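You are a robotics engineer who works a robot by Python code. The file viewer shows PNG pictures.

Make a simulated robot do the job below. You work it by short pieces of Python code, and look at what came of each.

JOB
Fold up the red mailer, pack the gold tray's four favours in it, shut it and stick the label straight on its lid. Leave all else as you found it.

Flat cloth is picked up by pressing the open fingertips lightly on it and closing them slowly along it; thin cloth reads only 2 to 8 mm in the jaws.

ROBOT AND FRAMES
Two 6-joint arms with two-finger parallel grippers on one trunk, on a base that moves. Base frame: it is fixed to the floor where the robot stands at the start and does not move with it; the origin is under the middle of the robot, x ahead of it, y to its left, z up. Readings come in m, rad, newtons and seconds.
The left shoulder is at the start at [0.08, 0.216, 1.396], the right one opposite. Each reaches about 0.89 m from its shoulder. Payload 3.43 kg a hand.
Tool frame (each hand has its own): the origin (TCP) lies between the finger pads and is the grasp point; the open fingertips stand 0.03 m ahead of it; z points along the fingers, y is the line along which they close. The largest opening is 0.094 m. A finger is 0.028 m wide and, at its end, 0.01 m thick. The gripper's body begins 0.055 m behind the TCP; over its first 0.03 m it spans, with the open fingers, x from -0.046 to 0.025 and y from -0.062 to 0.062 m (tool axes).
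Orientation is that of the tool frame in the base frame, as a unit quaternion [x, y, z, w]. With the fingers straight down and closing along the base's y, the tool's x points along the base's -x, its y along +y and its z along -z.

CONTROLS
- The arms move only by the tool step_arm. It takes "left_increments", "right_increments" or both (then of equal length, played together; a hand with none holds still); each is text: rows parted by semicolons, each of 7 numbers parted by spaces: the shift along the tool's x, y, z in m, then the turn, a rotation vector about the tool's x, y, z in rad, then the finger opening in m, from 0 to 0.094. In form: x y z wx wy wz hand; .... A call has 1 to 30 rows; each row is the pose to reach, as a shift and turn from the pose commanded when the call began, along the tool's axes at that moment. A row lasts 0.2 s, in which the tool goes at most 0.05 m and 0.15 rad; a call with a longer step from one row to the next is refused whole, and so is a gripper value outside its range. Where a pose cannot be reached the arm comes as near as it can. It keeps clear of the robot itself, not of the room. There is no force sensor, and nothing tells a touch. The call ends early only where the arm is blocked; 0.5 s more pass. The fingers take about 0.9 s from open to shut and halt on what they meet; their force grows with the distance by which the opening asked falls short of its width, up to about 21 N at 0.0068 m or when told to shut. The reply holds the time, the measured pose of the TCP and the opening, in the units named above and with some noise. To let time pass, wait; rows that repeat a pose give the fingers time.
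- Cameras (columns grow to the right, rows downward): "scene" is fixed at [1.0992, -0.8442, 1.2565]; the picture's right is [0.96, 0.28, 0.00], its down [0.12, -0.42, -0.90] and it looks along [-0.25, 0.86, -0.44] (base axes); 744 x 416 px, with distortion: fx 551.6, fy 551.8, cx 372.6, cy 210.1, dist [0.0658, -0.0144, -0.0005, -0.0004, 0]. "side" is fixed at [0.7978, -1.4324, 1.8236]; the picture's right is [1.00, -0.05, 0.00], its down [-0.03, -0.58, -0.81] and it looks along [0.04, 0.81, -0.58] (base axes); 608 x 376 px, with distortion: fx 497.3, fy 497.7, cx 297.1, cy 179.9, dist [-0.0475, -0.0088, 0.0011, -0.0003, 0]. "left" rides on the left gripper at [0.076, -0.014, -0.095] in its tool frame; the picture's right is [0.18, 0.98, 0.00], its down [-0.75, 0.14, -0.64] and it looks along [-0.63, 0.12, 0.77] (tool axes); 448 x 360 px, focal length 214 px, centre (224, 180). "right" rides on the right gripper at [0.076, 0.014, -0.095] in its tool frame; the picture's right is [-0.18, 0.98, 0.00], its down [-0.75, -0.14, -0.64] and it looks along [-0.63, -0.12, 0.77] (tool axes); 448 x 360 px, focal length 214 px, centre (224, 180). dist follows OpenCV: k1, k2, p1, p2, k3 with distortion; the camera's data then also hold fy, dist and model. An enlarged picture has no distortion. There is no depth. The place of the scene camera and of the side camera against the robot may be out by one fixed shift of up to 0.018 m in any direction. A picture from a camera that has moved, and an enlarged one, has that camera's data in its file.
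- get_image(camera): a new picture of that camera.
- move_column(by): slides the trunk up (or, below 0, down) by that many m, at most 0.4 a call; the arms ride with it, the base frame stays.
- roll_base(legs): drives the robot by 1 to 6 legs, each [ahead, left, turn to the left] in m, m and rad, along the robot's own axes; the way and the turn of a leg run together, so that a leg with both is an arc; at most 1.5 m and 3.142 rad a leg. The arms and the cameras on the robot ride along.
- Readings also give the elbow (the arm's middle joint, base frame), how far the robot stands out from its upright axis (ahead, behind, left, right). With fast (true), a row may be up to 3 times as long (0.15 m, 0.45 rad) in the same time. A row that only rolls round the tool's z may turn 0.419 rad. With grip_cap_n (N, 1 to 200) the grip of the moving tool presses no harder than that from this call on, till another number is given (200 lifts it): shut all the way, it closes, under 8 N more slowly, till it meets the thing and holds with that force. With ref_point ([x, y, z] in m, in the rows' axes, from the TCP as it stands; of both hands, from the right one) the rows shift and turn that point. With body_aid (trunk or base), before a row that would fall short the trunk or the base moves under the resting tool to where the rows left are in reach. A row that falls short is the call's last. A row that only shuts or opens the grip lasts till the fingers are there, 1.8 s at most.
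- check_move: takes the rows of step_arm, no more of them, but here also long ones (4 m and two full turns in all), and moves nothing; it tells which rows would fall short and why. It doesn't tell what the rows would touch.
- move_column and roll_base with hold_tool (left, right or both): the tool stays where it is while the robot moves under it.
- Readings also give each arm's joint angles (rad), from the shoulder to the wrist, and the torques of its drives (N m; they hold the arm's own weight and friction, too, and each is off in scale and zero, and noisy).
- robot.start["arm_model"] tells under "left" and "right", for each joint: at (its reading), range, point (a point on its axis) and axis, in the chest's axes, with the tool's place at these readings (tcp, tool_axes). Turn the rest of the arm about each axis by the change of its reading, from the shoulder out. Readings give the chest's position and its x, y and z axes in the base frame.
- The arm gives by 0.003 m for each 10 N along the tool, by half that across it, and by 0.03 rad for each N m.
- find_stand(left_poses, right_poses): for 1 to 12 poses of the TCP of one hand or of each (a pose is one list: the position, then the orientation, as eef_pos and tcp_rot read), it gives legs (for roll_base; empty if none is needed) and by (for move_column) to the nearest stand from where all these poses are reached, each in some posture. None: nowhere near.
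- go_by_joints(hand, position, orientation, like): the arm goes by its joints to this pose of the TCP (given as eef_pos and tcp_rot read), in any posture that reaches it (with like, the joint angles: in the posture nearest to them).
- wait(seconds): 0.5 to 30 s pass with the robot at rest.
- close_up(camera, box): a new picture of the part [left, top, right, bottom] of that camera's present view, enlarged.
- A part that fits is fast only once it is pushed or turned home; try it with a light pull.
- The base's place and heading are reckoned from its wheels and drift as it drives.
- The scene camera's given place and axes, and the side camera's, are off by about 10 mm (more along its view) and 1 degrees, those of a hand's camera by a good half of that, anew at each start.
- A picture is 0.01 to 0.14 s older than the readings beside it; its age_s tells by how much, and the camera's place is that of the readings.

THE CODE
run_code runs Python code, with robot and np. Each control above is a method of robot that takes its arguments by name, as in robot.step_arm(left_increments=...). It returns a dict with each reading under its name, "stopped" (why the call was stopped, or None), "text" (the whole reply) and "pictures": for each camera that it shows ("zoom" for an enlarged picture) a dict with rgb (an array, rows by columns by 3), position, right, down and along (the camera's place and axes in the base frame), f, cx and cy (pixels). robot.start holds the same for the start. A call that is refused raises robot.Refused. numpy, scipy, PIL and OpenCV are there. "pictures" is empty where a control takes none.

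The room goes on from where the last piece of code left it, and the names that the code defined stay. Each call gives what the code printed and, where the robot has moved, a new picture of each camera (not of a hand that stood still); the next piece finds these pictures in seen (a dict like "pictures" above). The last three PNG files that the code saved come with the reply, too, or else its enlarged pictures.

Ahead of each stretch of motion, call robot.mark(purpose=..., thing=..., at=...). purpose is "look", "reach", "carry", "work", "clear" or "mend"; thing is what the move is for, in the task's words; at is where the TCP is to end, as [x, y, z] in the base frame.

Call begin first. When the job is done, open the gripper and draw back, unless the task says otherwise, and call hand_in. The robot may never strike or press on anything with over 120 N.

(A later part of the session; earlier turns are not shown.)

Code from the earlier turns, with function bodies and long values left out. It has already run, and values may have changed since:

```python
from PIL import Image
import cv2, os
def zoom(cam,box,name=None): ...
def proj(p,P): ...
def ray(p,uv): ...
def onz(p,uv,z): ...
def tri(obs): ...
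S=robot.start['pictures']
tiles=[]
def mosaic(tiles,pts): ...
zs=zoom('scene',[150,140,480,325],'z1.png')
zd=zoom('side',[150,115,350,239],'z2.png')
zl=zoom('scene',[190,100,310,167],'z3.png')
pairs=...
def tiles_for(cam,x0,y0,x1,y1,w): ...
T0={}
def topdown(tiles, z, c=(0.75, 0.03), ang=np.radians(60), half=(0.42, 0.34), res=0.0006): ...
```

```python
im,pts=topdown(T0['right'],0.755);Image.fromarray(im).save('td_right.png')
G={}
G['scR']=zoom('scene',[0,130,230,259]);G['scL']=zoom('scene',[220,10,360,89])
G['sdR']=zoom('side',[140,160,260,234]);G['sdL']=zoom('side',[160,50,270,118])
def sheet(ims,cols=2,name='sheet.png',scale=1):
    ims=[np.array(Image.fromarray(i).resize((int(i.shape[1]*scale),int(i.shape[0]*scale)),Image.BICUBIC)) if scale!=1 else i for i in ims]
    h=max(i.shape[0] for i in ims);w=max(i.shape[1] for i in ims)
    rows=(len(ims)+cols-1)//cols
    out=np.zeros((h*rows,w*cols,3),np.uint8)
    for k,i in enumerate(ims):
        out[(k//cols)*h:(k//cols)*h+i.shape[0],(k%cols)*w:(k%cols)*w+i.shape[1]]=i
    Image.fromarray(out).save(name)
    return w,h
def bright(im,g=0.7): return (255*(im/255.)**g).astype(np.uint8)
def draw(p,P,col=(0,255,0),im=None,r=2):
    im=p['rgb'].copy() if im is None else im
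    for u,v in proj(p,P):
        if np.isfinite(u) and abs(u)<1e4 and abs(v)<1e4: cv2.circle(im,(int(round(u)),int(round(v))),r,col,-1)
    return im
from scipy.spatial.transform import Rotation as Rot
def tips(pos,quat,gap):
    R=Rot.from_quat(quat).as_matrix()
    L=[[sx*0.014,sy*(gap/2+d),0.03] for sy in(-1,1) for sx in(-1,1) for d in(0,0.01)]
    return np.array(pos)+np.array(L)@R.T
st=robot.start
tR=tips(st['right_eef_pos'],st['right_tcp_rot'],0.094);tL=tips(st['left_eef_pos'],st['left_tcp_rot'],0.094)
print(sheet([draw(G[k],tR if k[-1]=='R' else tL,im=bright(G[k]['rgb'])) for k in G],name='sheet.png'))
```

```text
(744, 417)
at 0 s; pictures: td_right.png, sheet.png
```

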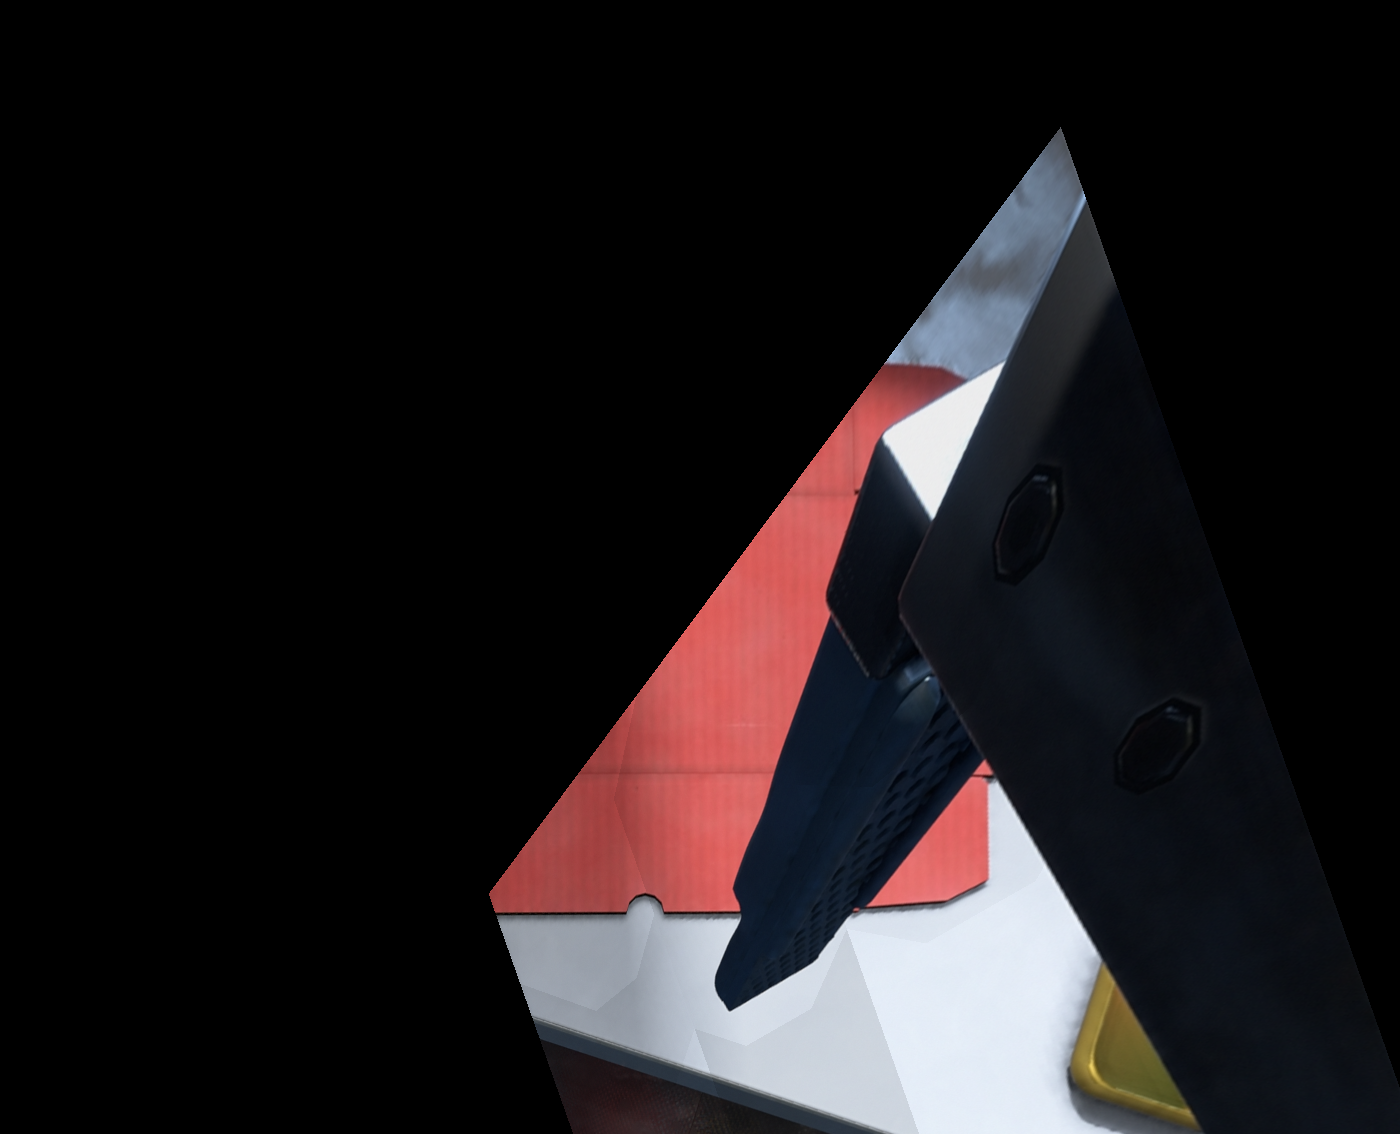

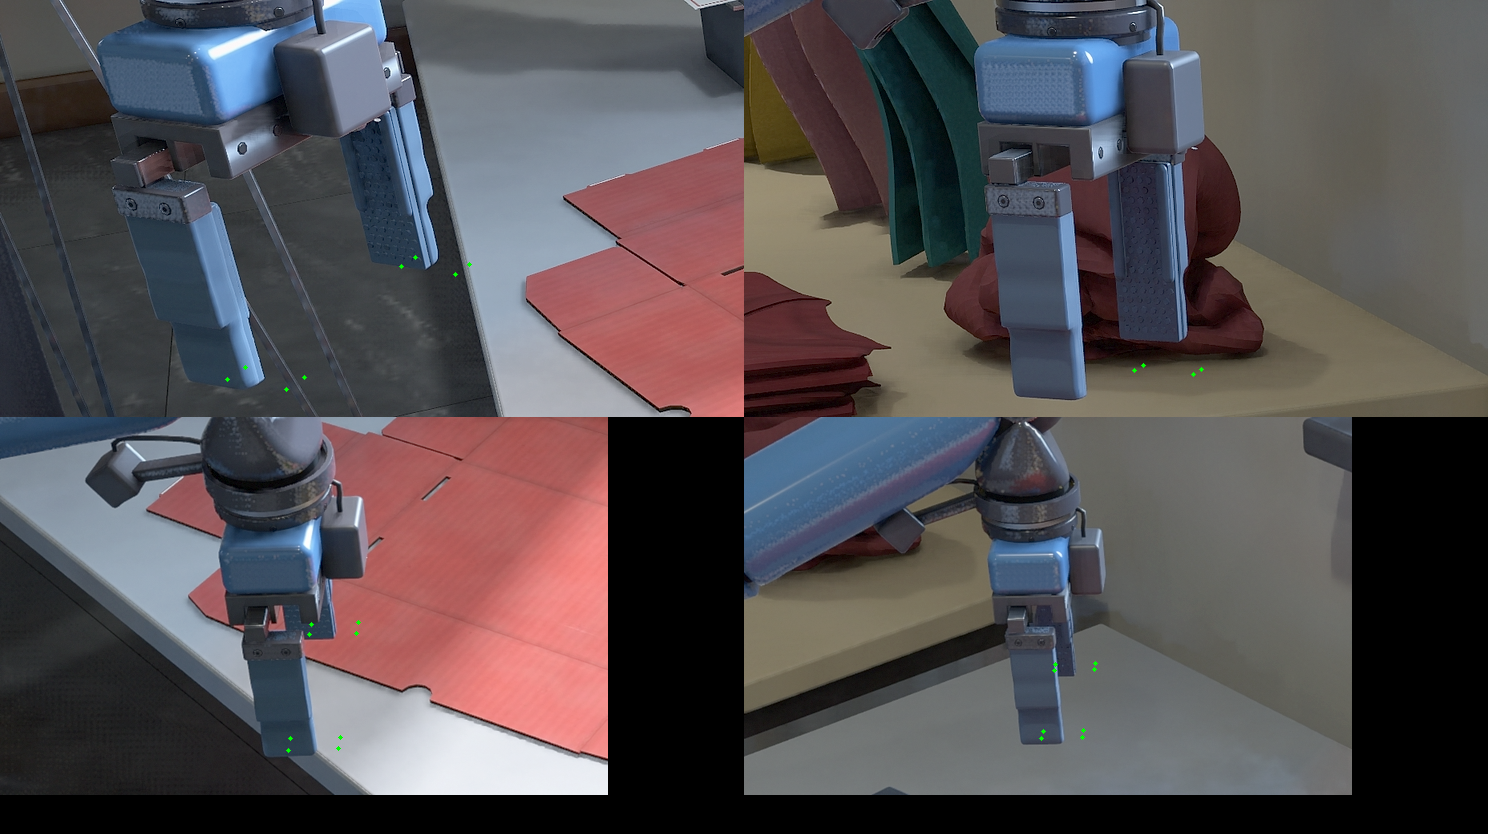

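```python
from scipy.optimize import least_squares
_,pts=topdown([],0.755)
def tdP(px): 
    return pts[0,0]+px[0]*(pts[0,1]-pts[0,0])+px[1]*(pts[1,0]-pts[0,0])
obs={'scene':{'slotB-':(396,558),'slotF-':(400,711),'slotB+':(822,560),'slotF+':(824,713),'eB1-':(251,378),'eB2-':(294,356),'eB2+':(917,359),'eB1+':(960,381),
 'eF1-':(264,889),'eF2-':(309,910),'eF1+':(968,893),'eF2+':(925,914),'d1-':(268,117),'d2-':(270,219),'d1+':(933,121),'d2+':(934,225),'iB-':(92,500),'iF-':(99,768),'iB+':(1124,504),'n0':(619,904),'lf-':(394,60),'lf+':(806,62),
 'bB+':(829,491),'bF+':(834,781),'bF-':(397,780),'bB-':(390,490),'lh+':(826,347),'lh-':(387,347),'fw-':(400,921),'fw+':(836,923),'oB-':(242,488),'oB+':(976,491),'oF+':(979,784),'oF-':(249,781)},
'side':{'slotB-':(427,590),'slotB+':(835,589),'slotF+':(835,733),'eB1-':(292,423),'eB2-':(333,403),'eB2+':(929,400),'eB1+':(970,420),'eF1-':(292,907),'eF2-':(335,926),'eF1+':(971,905),'eF2+':(930,925),
 'd1-':(315,180),'d2-':(315,274),'d1+':(947,178),'d2+':(948,274),'iF-':(136,791),'iB+':(1126,534),'iF+':(1126,788),'n0':(633,916),'lf-':(435,126),'lf+':(828,125),'bB+':(842,524),'bF+':(843,798),'bB-':(421,525),'lh+':(841,390),'lh-':(422,392),'fw+':(843,932),'oB-':(280,524),'oB+':(984,523),'oF+':(984,800),'tk0':(632,3)},
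'left':{'slotB-':(442,589),'slotB+':(854,590),'eB1-':(305,416),'eB2-':(348,395),'d1-':(329,170),'d2-':(329,267),'lf-':(450,115),'oB-':(292,521),'bB-':(436,523)},
'right':{'n0':(646,894),'eF1+':(987,881),'eF2+':(945,901),'bB+':(857,494)}}
OB=[]  # (cam, pic, uv, kind, data)
for c in obs:
    for k,px in obs[c].items():
        OB.append((c,S[c],proj(S[c],tdP(px))[0],'b',k))
def toolpt(side,st,l):
    return np.array(st[side+'_eef_pos'])+Rot.from_quat(st[side+'_tcp_rot']).apply(l)
# tool x = -base x ; picture right = +base x in fixed cams
for c,p,side,uv,l in [('scene',G['scR'],'right',(187,381),(0.013,-0.055,0.03)),('scene',G['scR'],'right',(252,388),(-0.013,-0.055,0.03)),('scene',G['scR'],'right',(370,262),(0.014,0.047,0.03)),('scene',G['scR'],'right',(426,269),(-0.014,0.047,0.03)),
  ('scene',G['scL'],'left',(271,397),(0.013,-0.055,0.03)),('scene',G['scL'],'left',(336,400),(-0.013,-0.055,0.03)),('scene',G['scL'],'left',(375,338),(0.014,0.047,0.03)),('scene',G['scL'],'left',(436,341),(-0.014,0.047,0.03)),
  ('side',G['sdR'],'right',(264,338),(0.014,-0.055,0.03)),('side',G['sdR'],'right',(313,339),(-0.014,-0.055,0.03)),('side',G['sdR'],'right',(333,222),(-0.014,0.047,0.03)),
  ('side',G['sdL'],'left',(277,326),(0.014,-0.055,0.03)),('side',G['sdL'],'left',(318,327),(-0.014,-0.055,0.03)),('side',G['sdL'],'left',(330,259),(-0.014,0.047,0.03)),
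  ('left',S['left'],'left',(472/3-.33,316/3-.33),(0.014,-0.047,0.03)),('left',S['left'],'left',(928/3-.33,401/3-.33),(0.014,0.047,0.03)),('left',S['left'],'left',(879/3-.33,497/3-.33),(-0.014,0.047,0.03)),
  ('right',S['right'],'right',(463/3-.33,418/3-.33),(0.014,-0.047,0.03)),('right',S['right'],'right',(507/3-.33,515/3-.33),(-0.014,-0.047,0.03)),('right',S['right'],'right',(908/3-.33,340/3-.33),(0.014,0.047,0.03)),('right',S['right'],'right',(905/3-.33,452/3-.33),(-0.014,0.047,0.03))]:
    OB.append((c,p,np.array(uv,float),'w',toolpt(side,st,l)))
names=sorted({k[:-1] for c in obs for k in obs[c]})
cams=['scene','side','left','right']
def corr(p,d):
    # d: shift and turn in the camera's own axes
    M=np.stack([p['right'],p['down'],p['along']],1)
    M2=M@Rot.from_rotvec(d[3:]).as_matrix()
    q=dict(p);q['position']=p['position']+M@d[:3];q['right'],q['down'],q['along']=M2.T
    return q
def unpack(x):
    D={c:x[6*i:6*i+6] for i,c in enumerate(cams)};pose=x[24:28];L={n:x[28+2*i:30+2*i] for i,n in enumerate(names)}
    return D,pose,L
def bpt(pose,uv):
    a=pose[3];return pose[:3]+uv[0]*np.array([np.sin(a),-np.cos(a),0])+uv[1]*np.array([np.cos(a),np.sin(a),0])
def res(x,det=False):
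    D,pose,L=unpack(x);r=[]
    for c,p,uv,kind,dat in OB:
        if kind=='b':
            l=L[dat[:-1]];s={'+':1,'-':-1,'0':0}[dat[-1]];P=bpt(pose,(s*l[0],l[1]));sig=0.0008
        else: P=dat;sig=0.0012 if c in('scene','side') else 0.0007
        q=corr(p,D[c]);d=ray(q,uv)[0];e=(P-q['position']);e=e-d*(e@d)
        r+=list(e/sig)
        if det and np.linalg.norm(e)>0.0012: print(c,dat,np.round(e*1000,1))
    for c in cams:
        s=(0.016,0.017) if c in('scene','side') else (0.004,0.008)
        r+=list(D[c][:3]/s[0])+list(D[c][3:]/s[1])
    r+=[(L['bB'][1]+L['bF'][1])/1e-4,L['n'][0]/1e-3,L['tk'][0]/1e-3]
    return np.array(r)
x0=np.zeros(28+2*len(names));x0[24:28]=[0.70,0.0,0.755,np.radians(60)]
for i,n in enumerate(names):
    for k,px in list(obs['scene'].items())+list(obs['side'].items()):
        if k[:-1]==n: x0[28+2*i:30+2*i]=[abs(px[0]-632)*0.0006,(661-px[1])*0.0006]
sol=least_squares(res,x0)
D,pose,L=unpack(sol.x);res(sol.x,True)
cov=np.linalg.inv(sol.jac.T@sol.jac)
print(pose,np.degrees(pose[3]),np.sqrt(np.diag(cov))[24:28]);print({k:v.round(4).tolist() for k,v in L.items()});print({k:v.round(4) for k,v in D.items()})
```

```text
scene [ 0.56404003 -0.3594      0.90112606] [1.2 1.6 0.2]
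scene [ 0.59003997 -0.3594      0.90107406] [-0.9 -0.8  0.2]
scene [0.56081003 0.25127411 0.9537    ] [1.1 0.7 0.6]
side [ 0.59103997 -0.3594      0.90107206] [1.  0.8 0.7]
side [0.58780997 0.25132811 0.9537    ] [0.4 0.6 1. ]
left [0.58760597 0.35332791 0.9537    ] [ 1.1 -0.4  0.5]
[6.99794300e-01 2.74196756e-04 7.61862235e-01 1.04936396e+00] 60.12412623918859 [0.00053673 0.00071546 0.00053769 0.00161691]
{'bB': [0.1257, 0.0821], 'bF': [0.1259, -0.0821], 'd1': [0.1887, 0.2894], 'd2': [0.1885, 0.2322], 'eB1': [0.2024, 0.1441], 'eB2': [0.1777, 0.1564], 'eF1': [0.202, -0.1457], 'eF2': [0.177, -0.1575], 'fw': [0.1258, -0.1628], 'iB': [0.2951, 0.0753], 'iF': [0.295, -0.0767], 'lf': [0.1172, 0.3219], 'lh': [0.1253, 0.1626], 'n': [0.0, -0.1526], 'oB': [0.21, 0.0828], 'oF': [0.2098, -0.0836], 'slotB': [0.1217, 0.043], 'slotF': [0.1215, -0.0436], 'tk': [-0.0, 0.3956]}
{'scene': array([ 0.0116, -0.0052,  0.0213, -0.0117, -0.0078,  0.0061]), 'side': array([ 0.0084,  0.0009,  0.0061,  0.0035,  0.0025, -0.0008]), 'left': array([-0.0034,  0.0031,  0.0041, -0.0074,  0.0025, -0.0041]), 'right': array([-0.0043,  0.0003,  0.0013, -0.0081, -0.0015,  0.0036])}
at 0 s; pictures: none, as the robot has not moved
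```

```python
def cz(cam,box):
    return corr(zoom(cam,box),D[cam])
def zat(cam,P,w):
    W,H={'scene':(744,416),'side':(608,376),'left':(448,360),'right':(448,360)}[cam]
    p=corr(S[cam] if cam in('scene','side') else robot.get_image(camera=cam)['pictures'][cam],D[cam])
    u,v=proj(p,P)[0];h=w*H/W
    x0=int(np.clip(u-w/2,0,W-w));y0=int(np.clip(v-h/2,0,H-h))
    return cz(cam,[x0,y0,int(x0+w),int(y0+h)])
ims=[zat('scene',bpt(pose,uv),110)['rgb'] for uv in [(0.17,-0.14),(0.0,-0.15),(0.28,0.0),(0.17,0.2),(-0.18,-0.12),(0.12,0.35)]]
sheet([bright(i,0.8) for i in ims],2)
```

```text
at 0 s; pictures: sheet.png
```

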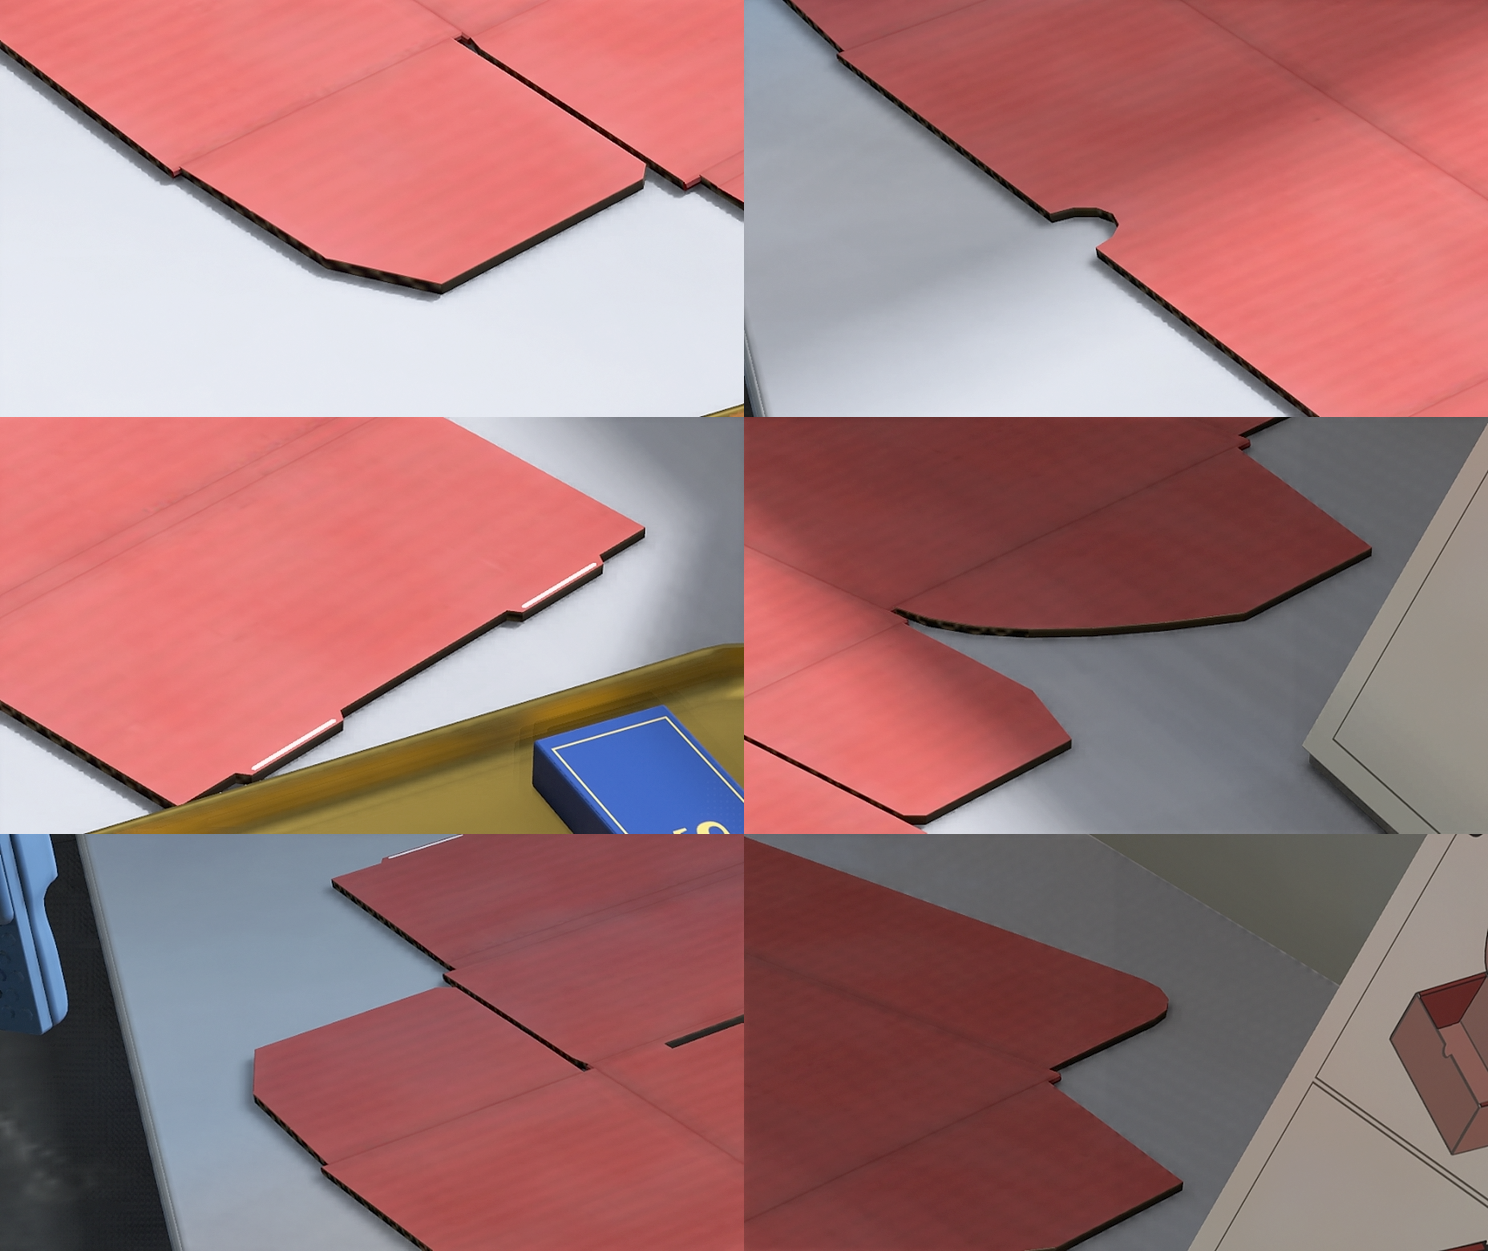

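```python
T0['side2']=tiles_for('side',60,60,520,376,200)
T0['scene2']=tiles_for('scene',80,60,744,416,300)
Tc={k:[corr(t,D[k.rstrip('2')]) for t in v] for k,v in T0.items()}
def tdb(tiles,z,ur,vr,res,pose=None,grid=0.05,g=0.75):
    pose=globals()['pose'] if pose is None else pose
    a=pose[3];eb=np.array([np.cos(a),np.sin(a),0]);er=np.array([np.sin(a),-np.cos(a),0])
    u=np.arange(ur[0],ur[1],res);v=np.arange(vr[1],vr[0],-res)
    P=np.array([pose[0],pose[1],z])+u[None,:,None]*er+v[:,None,None]*eb
    im=np.ascontiguousarray(bright(mosaic(tiles,P),g))
    if grid:
        for gu in np.arange(np.ceil(ur[0]/grid),ur[1]/grid):
            x=int(round((gu*grid-ur[0])/res))
            cv2.putText(im,'%d'%round(gu*grid*1000),(x+2,12),0,0.4,(255,255,0),1)
            for gv in np.arange(np.ceil(vr[0]/grid),vr[1]/grid):
                y=int(round((vr[1]-gv*grid)/res));cv2.drawMarker(im,(x,y),(0,255,255),cv2.MARKER_CROSS,5,1)
        for gv in np.arange(np.ceil(vr[0]/grid),vr[1]/grid):
            y=int(round((vr[1]-gv*grid)/res));cv2.putText(im,'%d'%round(gv*grid*1000),(0,y-2),0,0.4,(255,255,0),1)
    return im
Image.fromarray(tdb(Tc['side2'],0.759,(-0.75,0.95),(-0.7,0.7),0.00125,grid=0.1)).save('a.png')
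Image.fromarray(tdb(Tc['scene2'],0.759,(-0.75,0.95),(-0.7,0.7),0.00125,grid=0.1)).save('b.png')
```

```text
at 0 s; pictures: a.png, b.png
```

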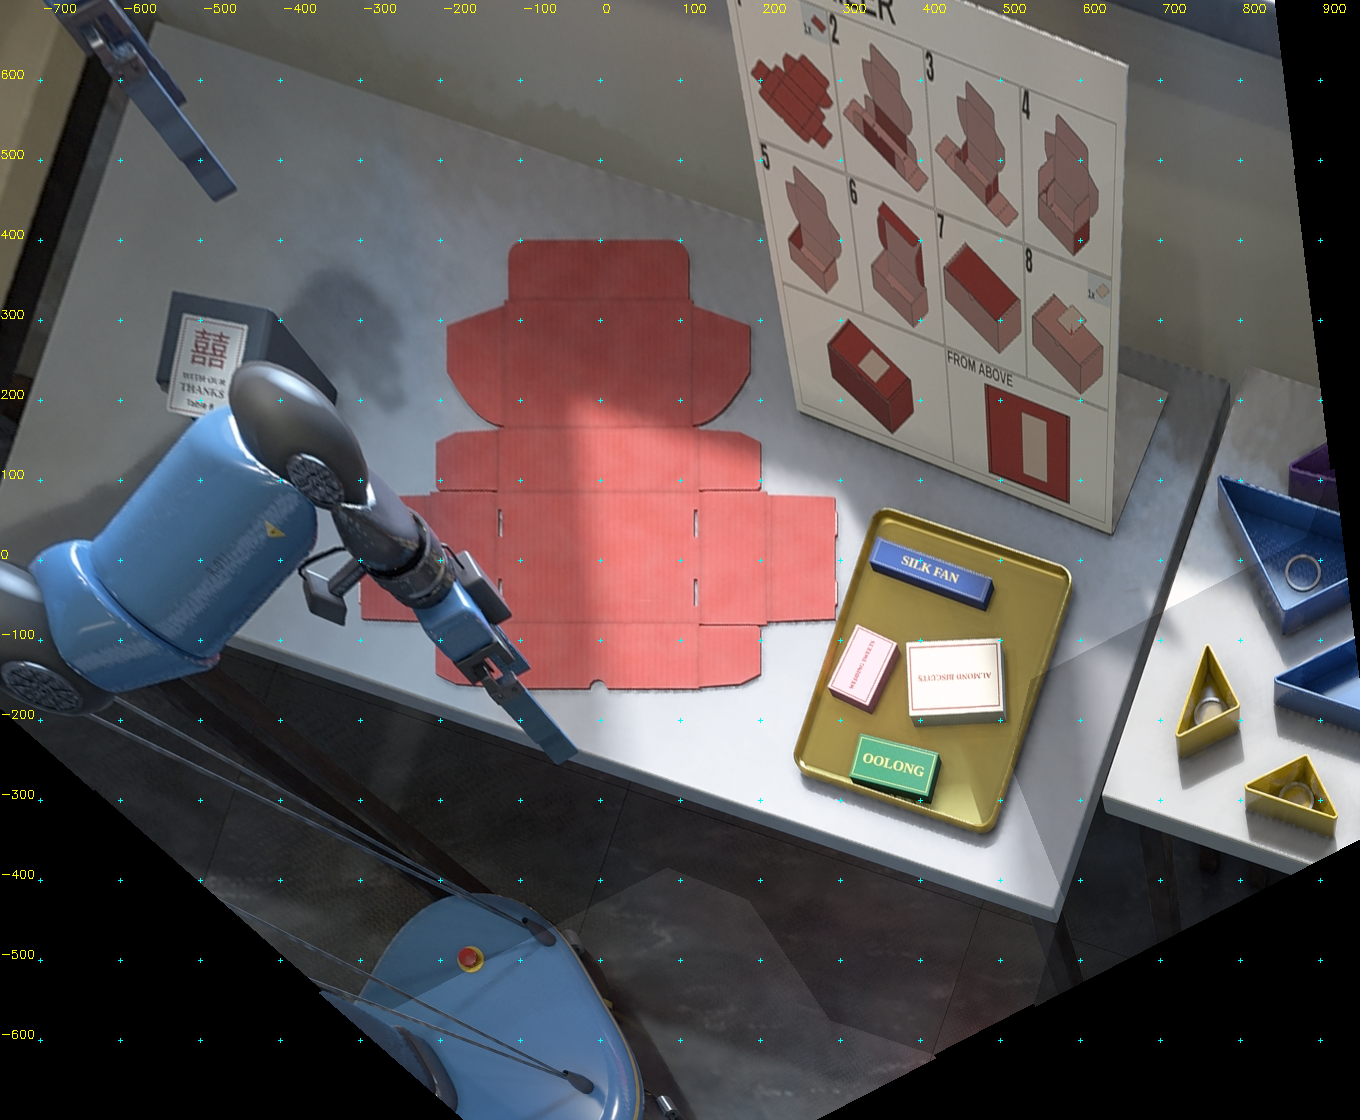

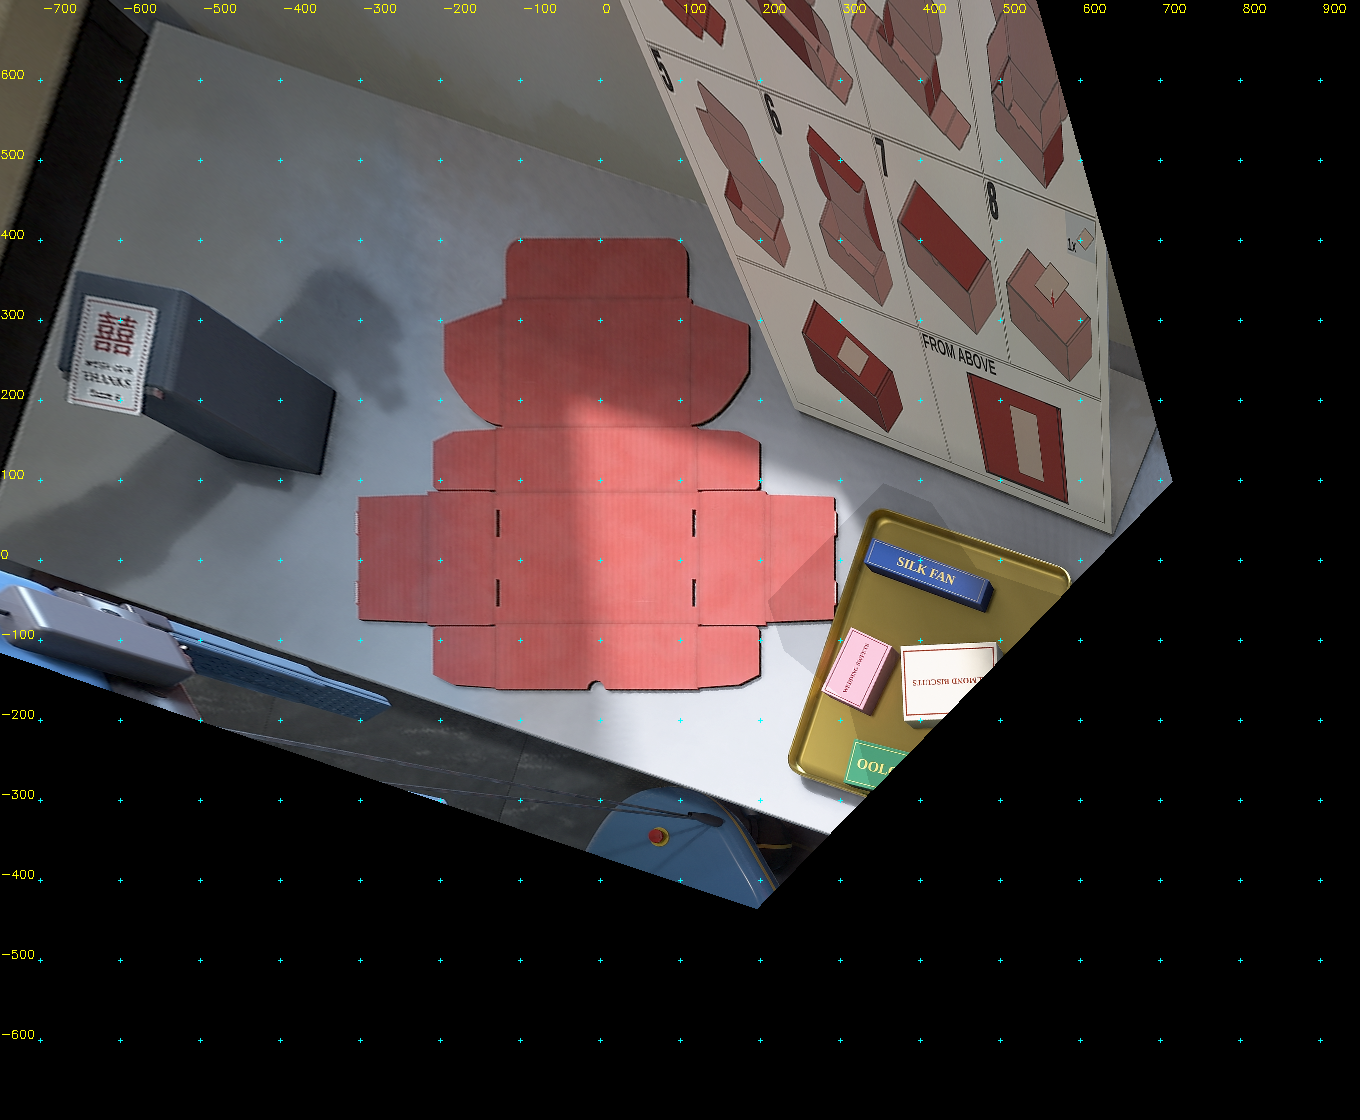

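```python
AM=robot.start['arm_model']
def fk(side,q,full=False):
    m=AM[side];R=np.eye(3);t=np.zeros(3);P=[]
    for i in range(7):
        a=np.array(m['axis'][i]);p=np.array(m['point'][i])
        P.append(R@p+t)
        if i==2: continue
        a=a/np.linalg.norm(a);Ri=Rot.from_rotvec(a*(q[i]-m['at'][i])).as_matrix()
        t=R@(p-Ri@p)+t;R=R@Ri
    pos=R@np.array(m['tcp'])+t;Rt=R@np.array(m['tool_axes']).T
    return (pos,Rt,P) if full else (pos,Rt)
JI=[0,1,3,4,5,6]
def ik(side,pos,Rt,q0):
    rg=np.array(AM[side]['range'])[JI];q=np.array(q0,float);q[JI]=np.clip(q[JI],rg[:,0]+1e-3,rg[:,1]-1e-3)
    def f(x):
        qq=q.copy();qq[JI]=x;p,R=fk(side,qq)
        return np.r_[p-pos,0.2*Rot.from_matrix(R@Rt.T).as_rotvec()]
    s=least_squares(f,q[JI],bounds=(rg[:,0],rg[:,1]),xtol=1e-6,ftol=1e-8,max_nfev=60)
    q[JI]=s.x
    return q,np.linalg.norm(s.fun),np.minimum(s.x-rg[:,0],rg[:,1]-s.x).min()
def gboxes(side,gap):
    h=gap/2;B=[]
    for s in(-1,1):
        for (y0,y1,z0,z1,xw) in[(h,h+0.010,0.002,0.03,0.014),(h,h+0.014,-0.047,0.002,0.014),(h+0.002,h+0.016,-0.059,-0.047,0.015),(h-0.01,h+0.015,-0.075,-0.059,0.007)]:
            B.append(([-xw,min(s*y0,s*y1),z0],[xw,max(s*y0,s*y1),z1]))
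    B+=[([-0.023,-0.052,-0.082],[0.023,0.052,-0.058]),([-0.025,-0.055,-0.118],[0.025,0.055,-0.082]),([-0.046,-0.022,-0.112],[-0.025,0.022,-0.072]),([-0.036,-0.036,-0.245],[0.036,0.036,-0.118])]
    cy=-0.014 if side=='left' else 0.014
    B+=[([0.064,cy-0.022,-0.125],[0.105,cy+0.022,-0.087]),([0.03,cy-0.008,-0.14],[0.08,cy+0.008,-0.112])]
    return [(np.array(a),np.array(b)) for a,b in B]
def line3(p,im,A,B,col,th=1):
    P=np.linspace(A,B,6)
    if ((P-p['position'])@p['along']).min()<0.02: return
    uv=proj(p,P)
    if np.abs(uv).max()<2e4: cv2.polylines(im,[np.round(uv*8).astype(np.int32)],False,col,th,cv2.LINE_AA,3)
def drawbox(p,im,pos,R,a,b,col=(0,255,0)):
    C=np.array([[x,y,z] for x in(a[0],b[0]) for y in(a[1],b[1]) for z in(a[2],b[2])])@R.T+pos
    for i in range(8):
        for k in(1,2,4):
            if not i&k: line3(p,im,C[i],C[i|k],col)
ims=[]
G['scR2']=zoom('scene',[0,70,330,255]);G['sdR2']=zoom('side',[110,125,285,233])
for k,c,s in(('scR2','scene','right'),('scL','scene','left'),('sdR2','side','right'),('sdL','side','left')):
    p=corr(G[k],D[c]);im=np.ascontiguousarray(bright(p['rgb']))
    for a,b in gboxes(s,0.094): drawbox(p,im,np.array(st[s+'_eef_pos']),Rot.from_quat(st[s+'_tcp_rot']).as_matrix(),a,b)
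    ims.append(im)
sheet(ims)
z=cz('side',[0,60,330,376]);Image.fromarray(bright(z['rgb'],0.55)).resize((1216,756)).save('a.png')
```

```text
at 0 s; pictures: sheet.png, a.png
```

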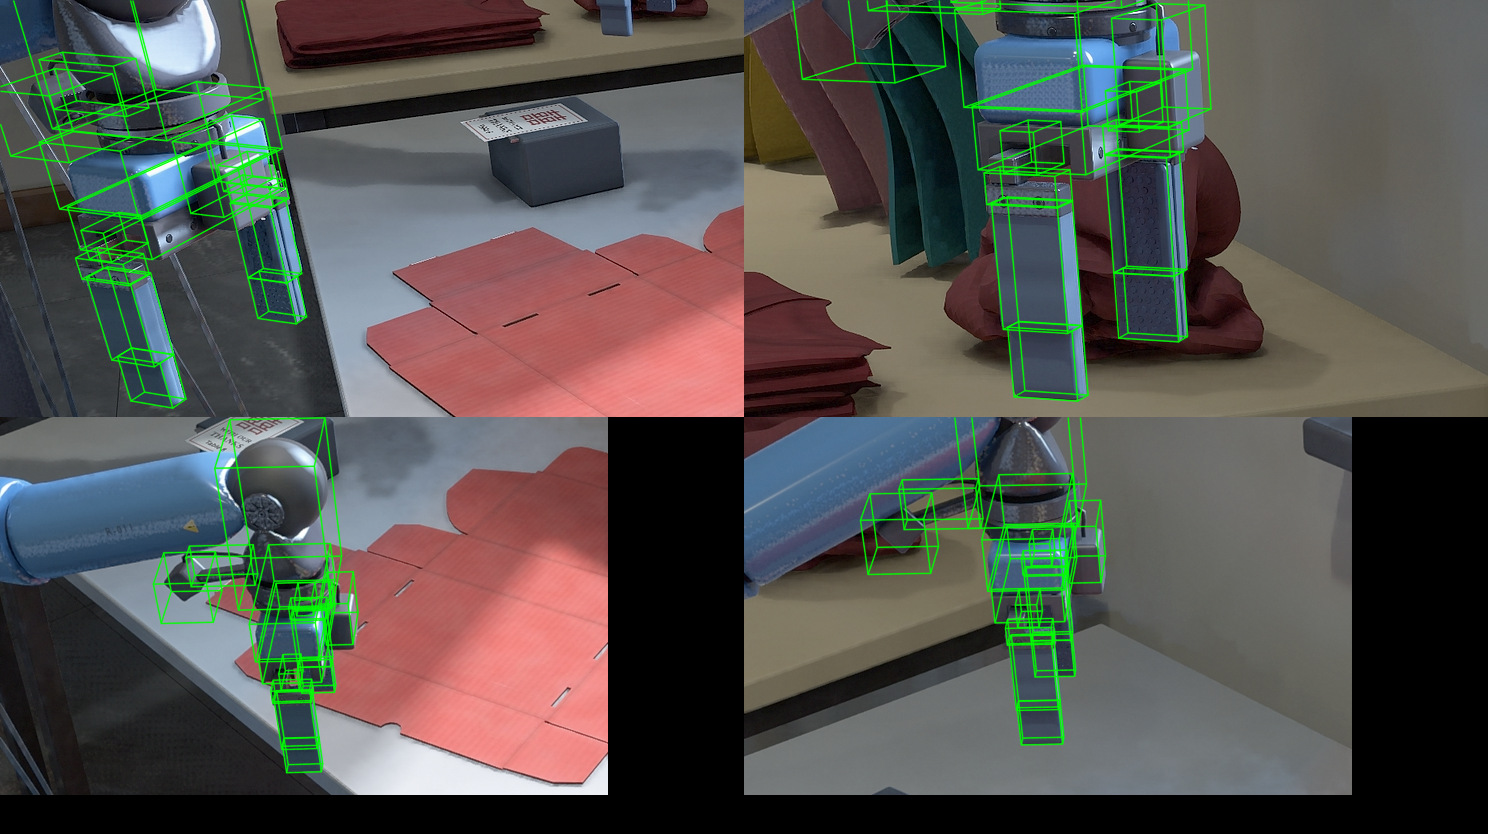

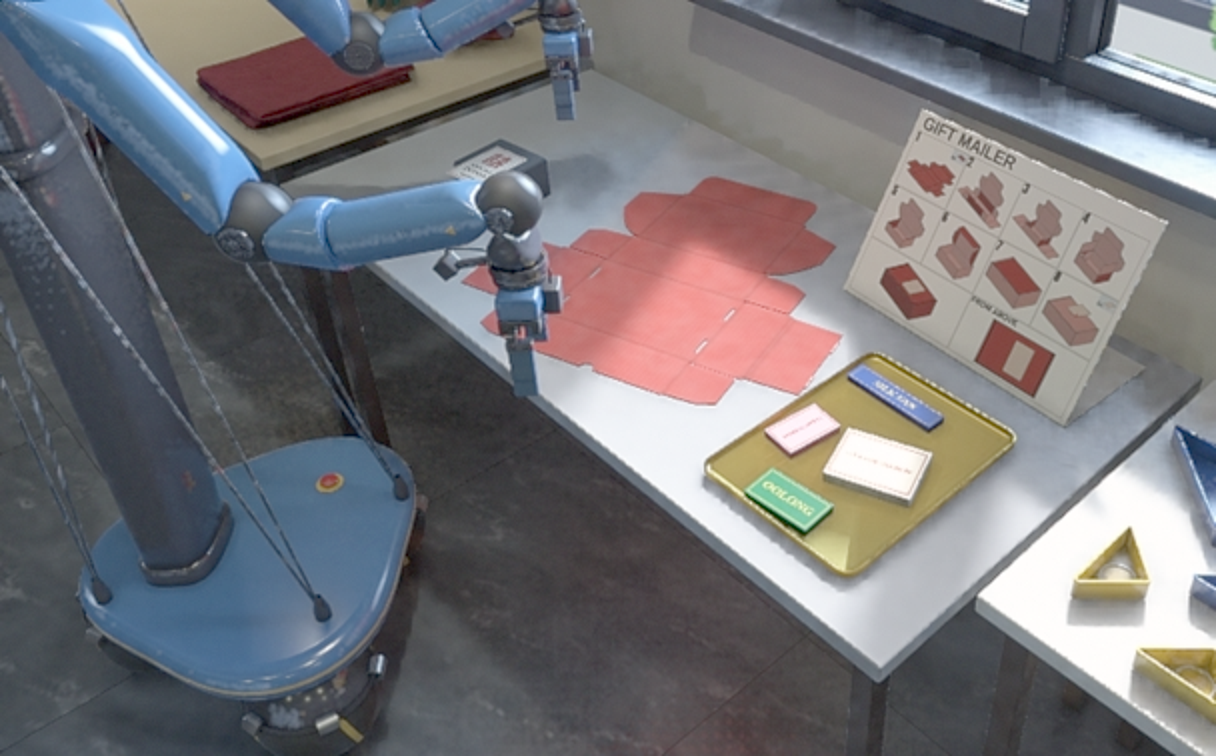

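```python
def tob(P,ps=None):
    ps=pose if ps is None else ps
    a=ps[3];M=np.array([[np.sin(a),-np.cos(a),0],[np.cos(a),np.sin(a),0],[0,0,1]])
    return (np.array(P)-ps[:3])@M.T
np.set_printoptions(suppress=True,precision=4,linewidth=160)
print('base rim',onz(z,np.array([[350,437],[410,470],[400,580],[290,690],[180,680],[85,600],[403,495],[322,612]])/2,0.25))
print('floor', onz(z,np.array([[375,440]])/2,0.0))
sc=corr(S['scene'],D['scene']);sd=corr(S['side'],D['side'])
for n,a,b in[('board TL',[551,82],[366,104]),('board BL',[459,238],[333,180]),('board BR',[652,410],[427,239]),('sill front left top',[404,23],[262,50])]:
    X,e=tri([(sc,a),(sd,b)]);print(n,X,tob(X),np.round(e,4))
ims=[zat('scene',bpt(pose,(0.39,-0.13)),300),zat('side',bpt(pose,(0.41,-0.13)),150),zat('scene',bpt(pose,(-0.41,0.13))+[0,0,0.05],110),zat('side',bpt(pose,(-0.41,0.13))+[0,0,0.05],90)]
ZZ=ims
print(sheet([bright(i['rgb'],0.8) for i in ims]))
```

```text
base rim [[ 0.082   0.2884  0.25  ]
 [ 0.2178  0.191   0.25  ]
 [ 0.2534 -0.0764  0.25  ]
 [ 0.1267 -0.289   0.25  ]
 [-0.0514 -0.2627  0.25  ]
 [-0.2675 -0.0957  0.25  ]
 [ 0.2178  0.1256  0.25  ]
 [ 0.1375 -0.139   0.25  ]]
floor [[ 0.0256  0.5493 -0.    ]]
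board TL [1.1251 0.1323 1.0223] [0.303  0.3264 0.2604] [0.0014 0.0014]
board BL [1.0077 0.034  0.7659] [0.2502 0.1826 0.004 ] [0.0009 0.0009]
board BR [ 1.2677 -0.2984  0.7705] [0.6413 0.0239 0.0086] [0.0001 0.0001]
sill front left top [0.7545 0.6461 1.0296] [-0.2742  0.5873  0.2677] [0.0014 0.0014]
(744, 417)
at 0 s; pictures: sheet.png
```

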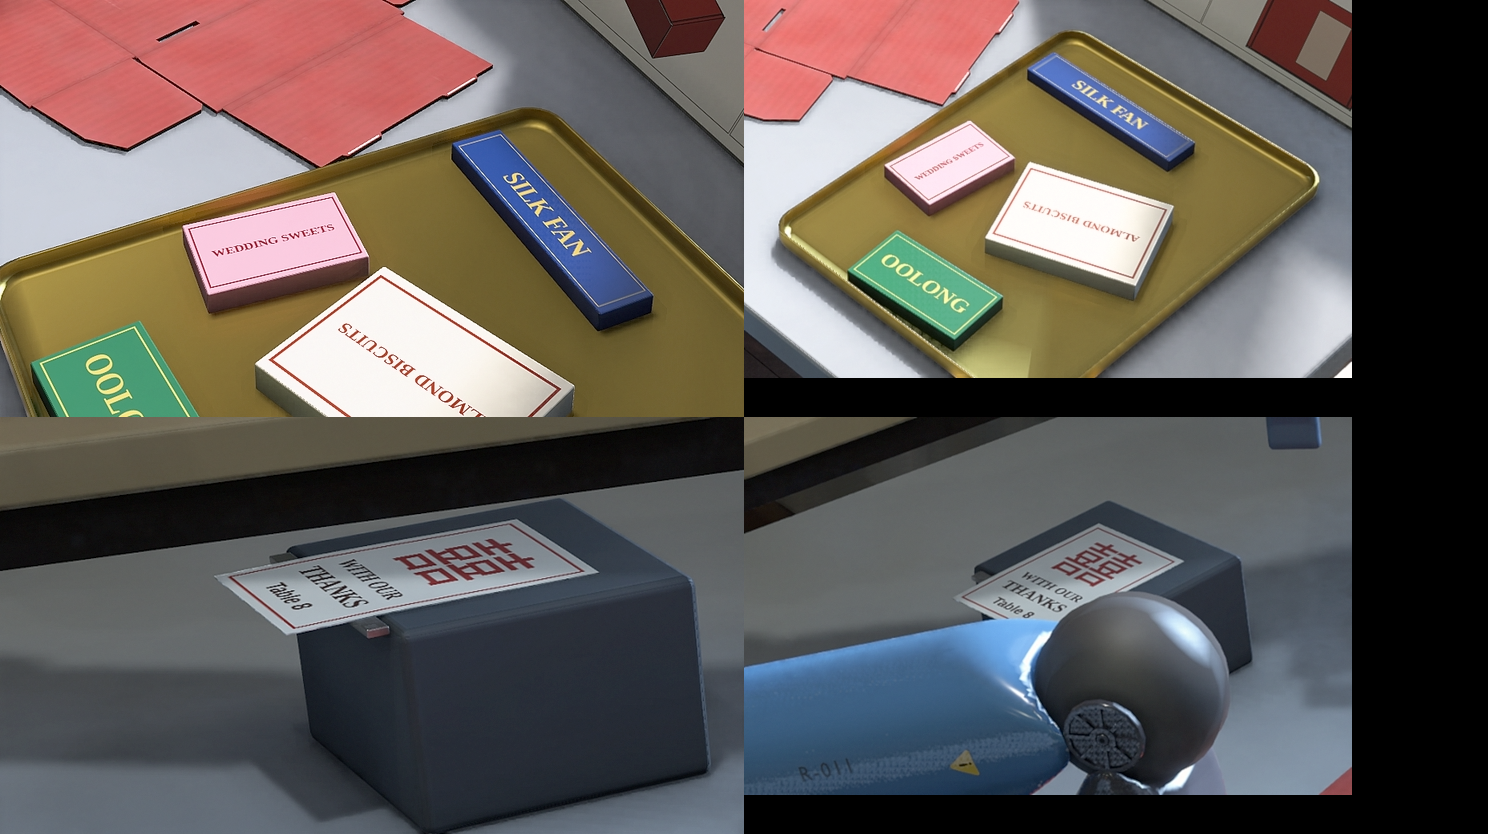

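```python
def T2(i,j,a,b):
    X,e=tri([(ZZ[i],a),(ZZ[j],(b[0]-744,b[1]))]);return X,e[0]
fav={'fan':[((451,143),(1027,69)),((501,131),(1053,52)),((653,293),(1195,143)),((598,307),(1171,160))],
'sweets':[((183,225),(884,168)),((337,192),(970,120)),((368,257),(1014,157)),((207,293),(928,205))],
'almond':[((255,361),(985,239)),((381,267),(1030,162)),((575,385),(1174,204))],
'oolong':[((32,362),(848,269)),((139,321),(896,230))]}
for n in fav:
    P=[T2(0,1,a,b) for a,b in fav[n]]
    print(n,[ (tob(X)*1000).round(1).tolist()+[round(e*1000,1)] for X,e in P])
for a,b in[((214,576-417),(954,598-417)),((518,520-417),(1099,523-417)),((598,572-417),(1184,562-417)),((693,578-417),(1243,559-417)),((560,499-417),(1107,501-417)),((706,772-417),(1251,662-417))]:
    X,e=T2(2,3,a,b);print(X,(tob(X)*1000).round(1),round(e*1000,1))
# board
bt=[corr(t,D['scene']) for t in tiles]
A_=np.array([1.1251,0.1323,1.0223]);B_=np.array([1.0077,0.034,0.7659]);C_=np.array([1.2677,-0.2984,0.7705])
e1=(C_-B_)/np.linalg.norm(C_-B_);e2=A_-B_;e2-=e1*(e2@e1);e2/=np.linalg.norm(e2)
u=np.arange(0,0.43,0.0003);v=np.arange(0.31,-0.005,-0.0003)
im=mosaic(bt,B_+u[None,:,None]*e1+v[:,None,None]*e2)
Image.fromarray(bright(im,0.6)).save('board.png')
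```

```text
fan [[343.3, -19.4, 13.7, np.float64(0.0)], [351.3, 15.8, 8.5, np.float64(0.2)], [494.1, -40.3, 13.5, np.float64(0.5)], [487.3, -77.3, 23.5, np.float64(0.9)]]
sweets [[292.6, -174.4, 12.8, np.float64(1.2)], [328.0, -95.4, 12.2, np.float64(0.0)], [376.9, -120.6, 13.3, np.float64(0.6)], [341.1, -197.5, 13.9, np.float64(0.3)]]
almond [[394.5, -212.5, 17.0, np.float64(0.8)], [393.0, -127.8, 21.1, np.float64(0.4)], [505.5, -118.4, 18.5, np.float64(0.7)]]
oolong [[319.9, -284.6, 14.9, np.float64(0.4)], [332.0, -232.2, 13.4, np.float64(0.4)]]
[0.3585 0.2984 0.8349] [-444.4   88.5   73.1] 0.1
[0.4309 0.3884 0.834 ] [-426.5  202.6   72.1] 0.1
[0.4889 0.3365 0.8349] [-350.4  186.5   73.1] 0.2
[0.5238 0.34   0.8344] [-321.9  206.9   72.5] 0.4
[0.4313 0.4207 0.8322] [-442.2  230.8   70.3] 0.2
[0.5205 0.3433 0.7601] [-326.3  208.1   -1.7] 0.3
at 0 s; pictures: board.png
```

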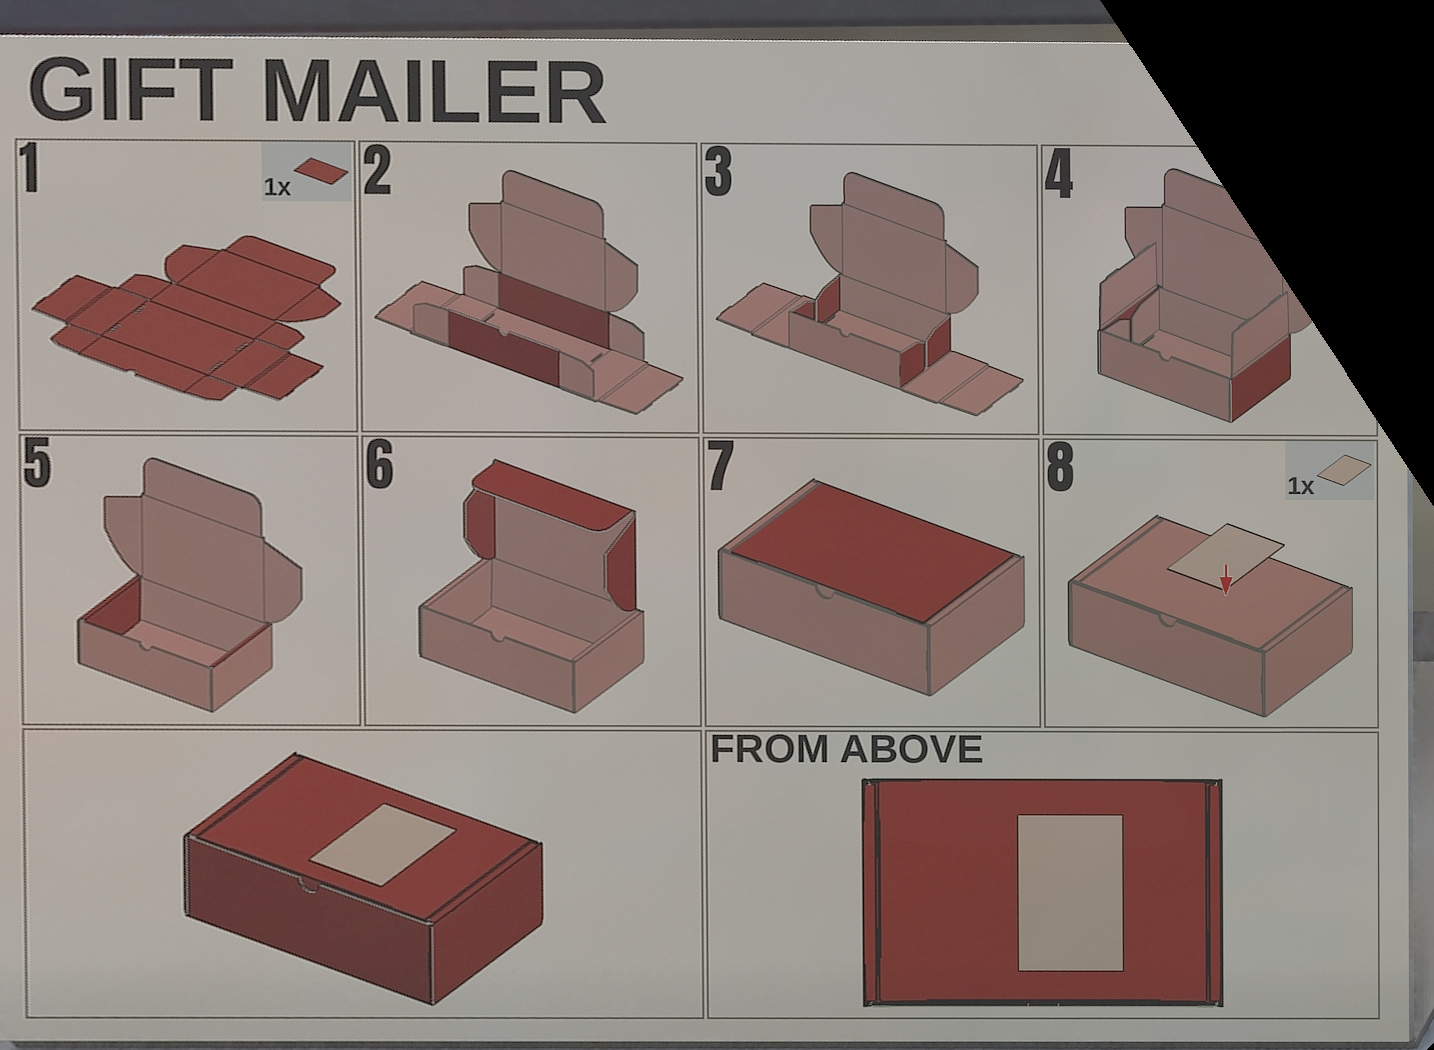

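```python
pose0=pose.copy()
goal=bpt(pose,(0,-0.43))[:2];th=pose[3]-0.001
d=goal-np.array([-0.004,-0.0003])
V=np.array([[np.sin(th),-(1-np.cos(th))],[1-np.cos(th),np.sin(th)]])/th
leg=np.linalg.solve(V,d);print(goal,leg,th)
nb=np.cross(e1,e2)
for s in np.linspace(0.1,1,10):
    t=th*s;p=np.array([[np.sin(t),-(1-np.cos(t))],[1-np.cos(t),np.sin(t)]])/th@leg
    R=Rot.from_euler('z',t);o=np.r_[p,0]
    hr=R.apply([0.581,-0.3044,0.901])+o;hl=R.apply([0.578,0.3063,0.954])+o
    b=tob(o);edge=-((b[0])*0.304+(b[1]+0.25)*0.953)
    print(round(s,1),'edge dist %.3f'%edge,'R',tob(hr),'board dist %.3f'%((hr-B_)@nb),'L',tob(hl))
# column / stays from the side view: rays cut with the plane y=0
for n,uv in[('col foot',(182,560)),('collar',(45,150)),('stay top',(0,168))]:
    dd=ray(z,np.array(uv)/2)[0];t=-z['position'][1]/dd[1];print(n,z['position']+t*dd)
```

```text
[ 0.4856 -0.3726] [ 0.2488 -0.5942] 1.0483639627585568
0.1 edge dist 0.297 R [ 0.0956 -0.2913  0.1391] board dist 0.496 L [-0.2648  0.2018  0.1921]
0.2 edge dist 0.309 R [ 0.1389 -0.2545  0.1391] board dist 0.453 L [-0.2711  0.1981  0.1921]
0.3 edge dist 0.314 R [ 0.178  -0.2134  0.1391] board dist 0.407 L [-0.2771  0.1939  0.1921]
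0.4 edge dist 0.313 R [ 0.2127 -0.1684  0.1391] board dist 0.360 L [-0.2826  0.189   0.1921]
0.5 edge dist 0.305 R [ 0.2424 -0.12    0.1391] board dist 0.312 L [-0.2875  0.1836  0.1921]
0.6 edge dist 0.290 R [ 0.2669 -0.0688  0.1391] board dist 0.263 L [-0.2918  0.1777  0.1921]
0.7 edge dist 0.269 R [ 0.286  -0.0153  0.1391] board dist 0.215 L [-0.2955  0.1713  0.1921]
0.8 edge dist 0.241 R [0.2993 0.0399 0.1391] board dist 0.166 L [-0.2985  0.1647  0.1921]
0.9 edge dist 0.207 R [0.3068 0.0962 0.1391] board dist 0.119 L [-0.3008  0.1577  0.1921]
1.0 edge dist 0.168 R [0.3083 0.1529 0.1391] board dist 0.074 L [-0.3024  0.1506  0.1921]
col foot [-0.1453  0.      0.234 ]
collar [-0.0955  0.      1.0532]
stay top [-0.1647  0.      1.027 ]
at 0 s; pictures: none, as the robot has not moved
```

```python
robot.mark(purpose='reach',thing='red mailer',at=(bpt(pose,(0.308,0.153))[:2].tolist()+[0.931]))
r=robot.roll_base(legs=[[float(leg[0]),float(leg[1]),float(th)]])
print(r['text'])
```

```text
time_s: 3.7
left_eef_pos: [0.4913, 0.2897, 0.9846]
left_tcp_rot: [-0.514, 0.858, -0.001, 0.001]
left_finger_gap: 0.0938
left_joint angles: [0.182, 0.475, 0.0, 1.527, 0.0, -2.002, -0.182]
left_joint torques: [-1.34, 15.85, 0.39, 4.83, 0.08, 0.1, -0.24]
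left_elbow: [0.3973, -0.0023, 1.0918]
right_eef_pos: [1.0292, 0.0042, 0.9311]
right_tcp_rot: [-0.514, 0.858, 0.0, 0.001]
right_finger_gap: 0.094
right_joint angles: [0.176, 0.447, 0.0, 1.401, 0.0, -1.848, -0.176]
right_joint torques: [-0.06, 19.98, 0.84, 6.15, -0.09, 0.12, 0.11]
right_elbow: [0.8358, -0.2433, 1.0846]
trunk travel left (down, up): [-0.727, 0.113]
robot x, y, heading: [0.4915, -0.3631, 1.079]
stands out: [0.623, 0.383, 0.369, 0.365]
chest position: [0.4889, -0.3621, 1.3954]
chest axes: [[0.4718, 0.8817, 0.0004], [-0.8817, 0.4718, -0.001], [-0.0011, 0.0001, 1.0]]
cut short: leg 1
at 4 s; pictures: scene, right, left, side
```

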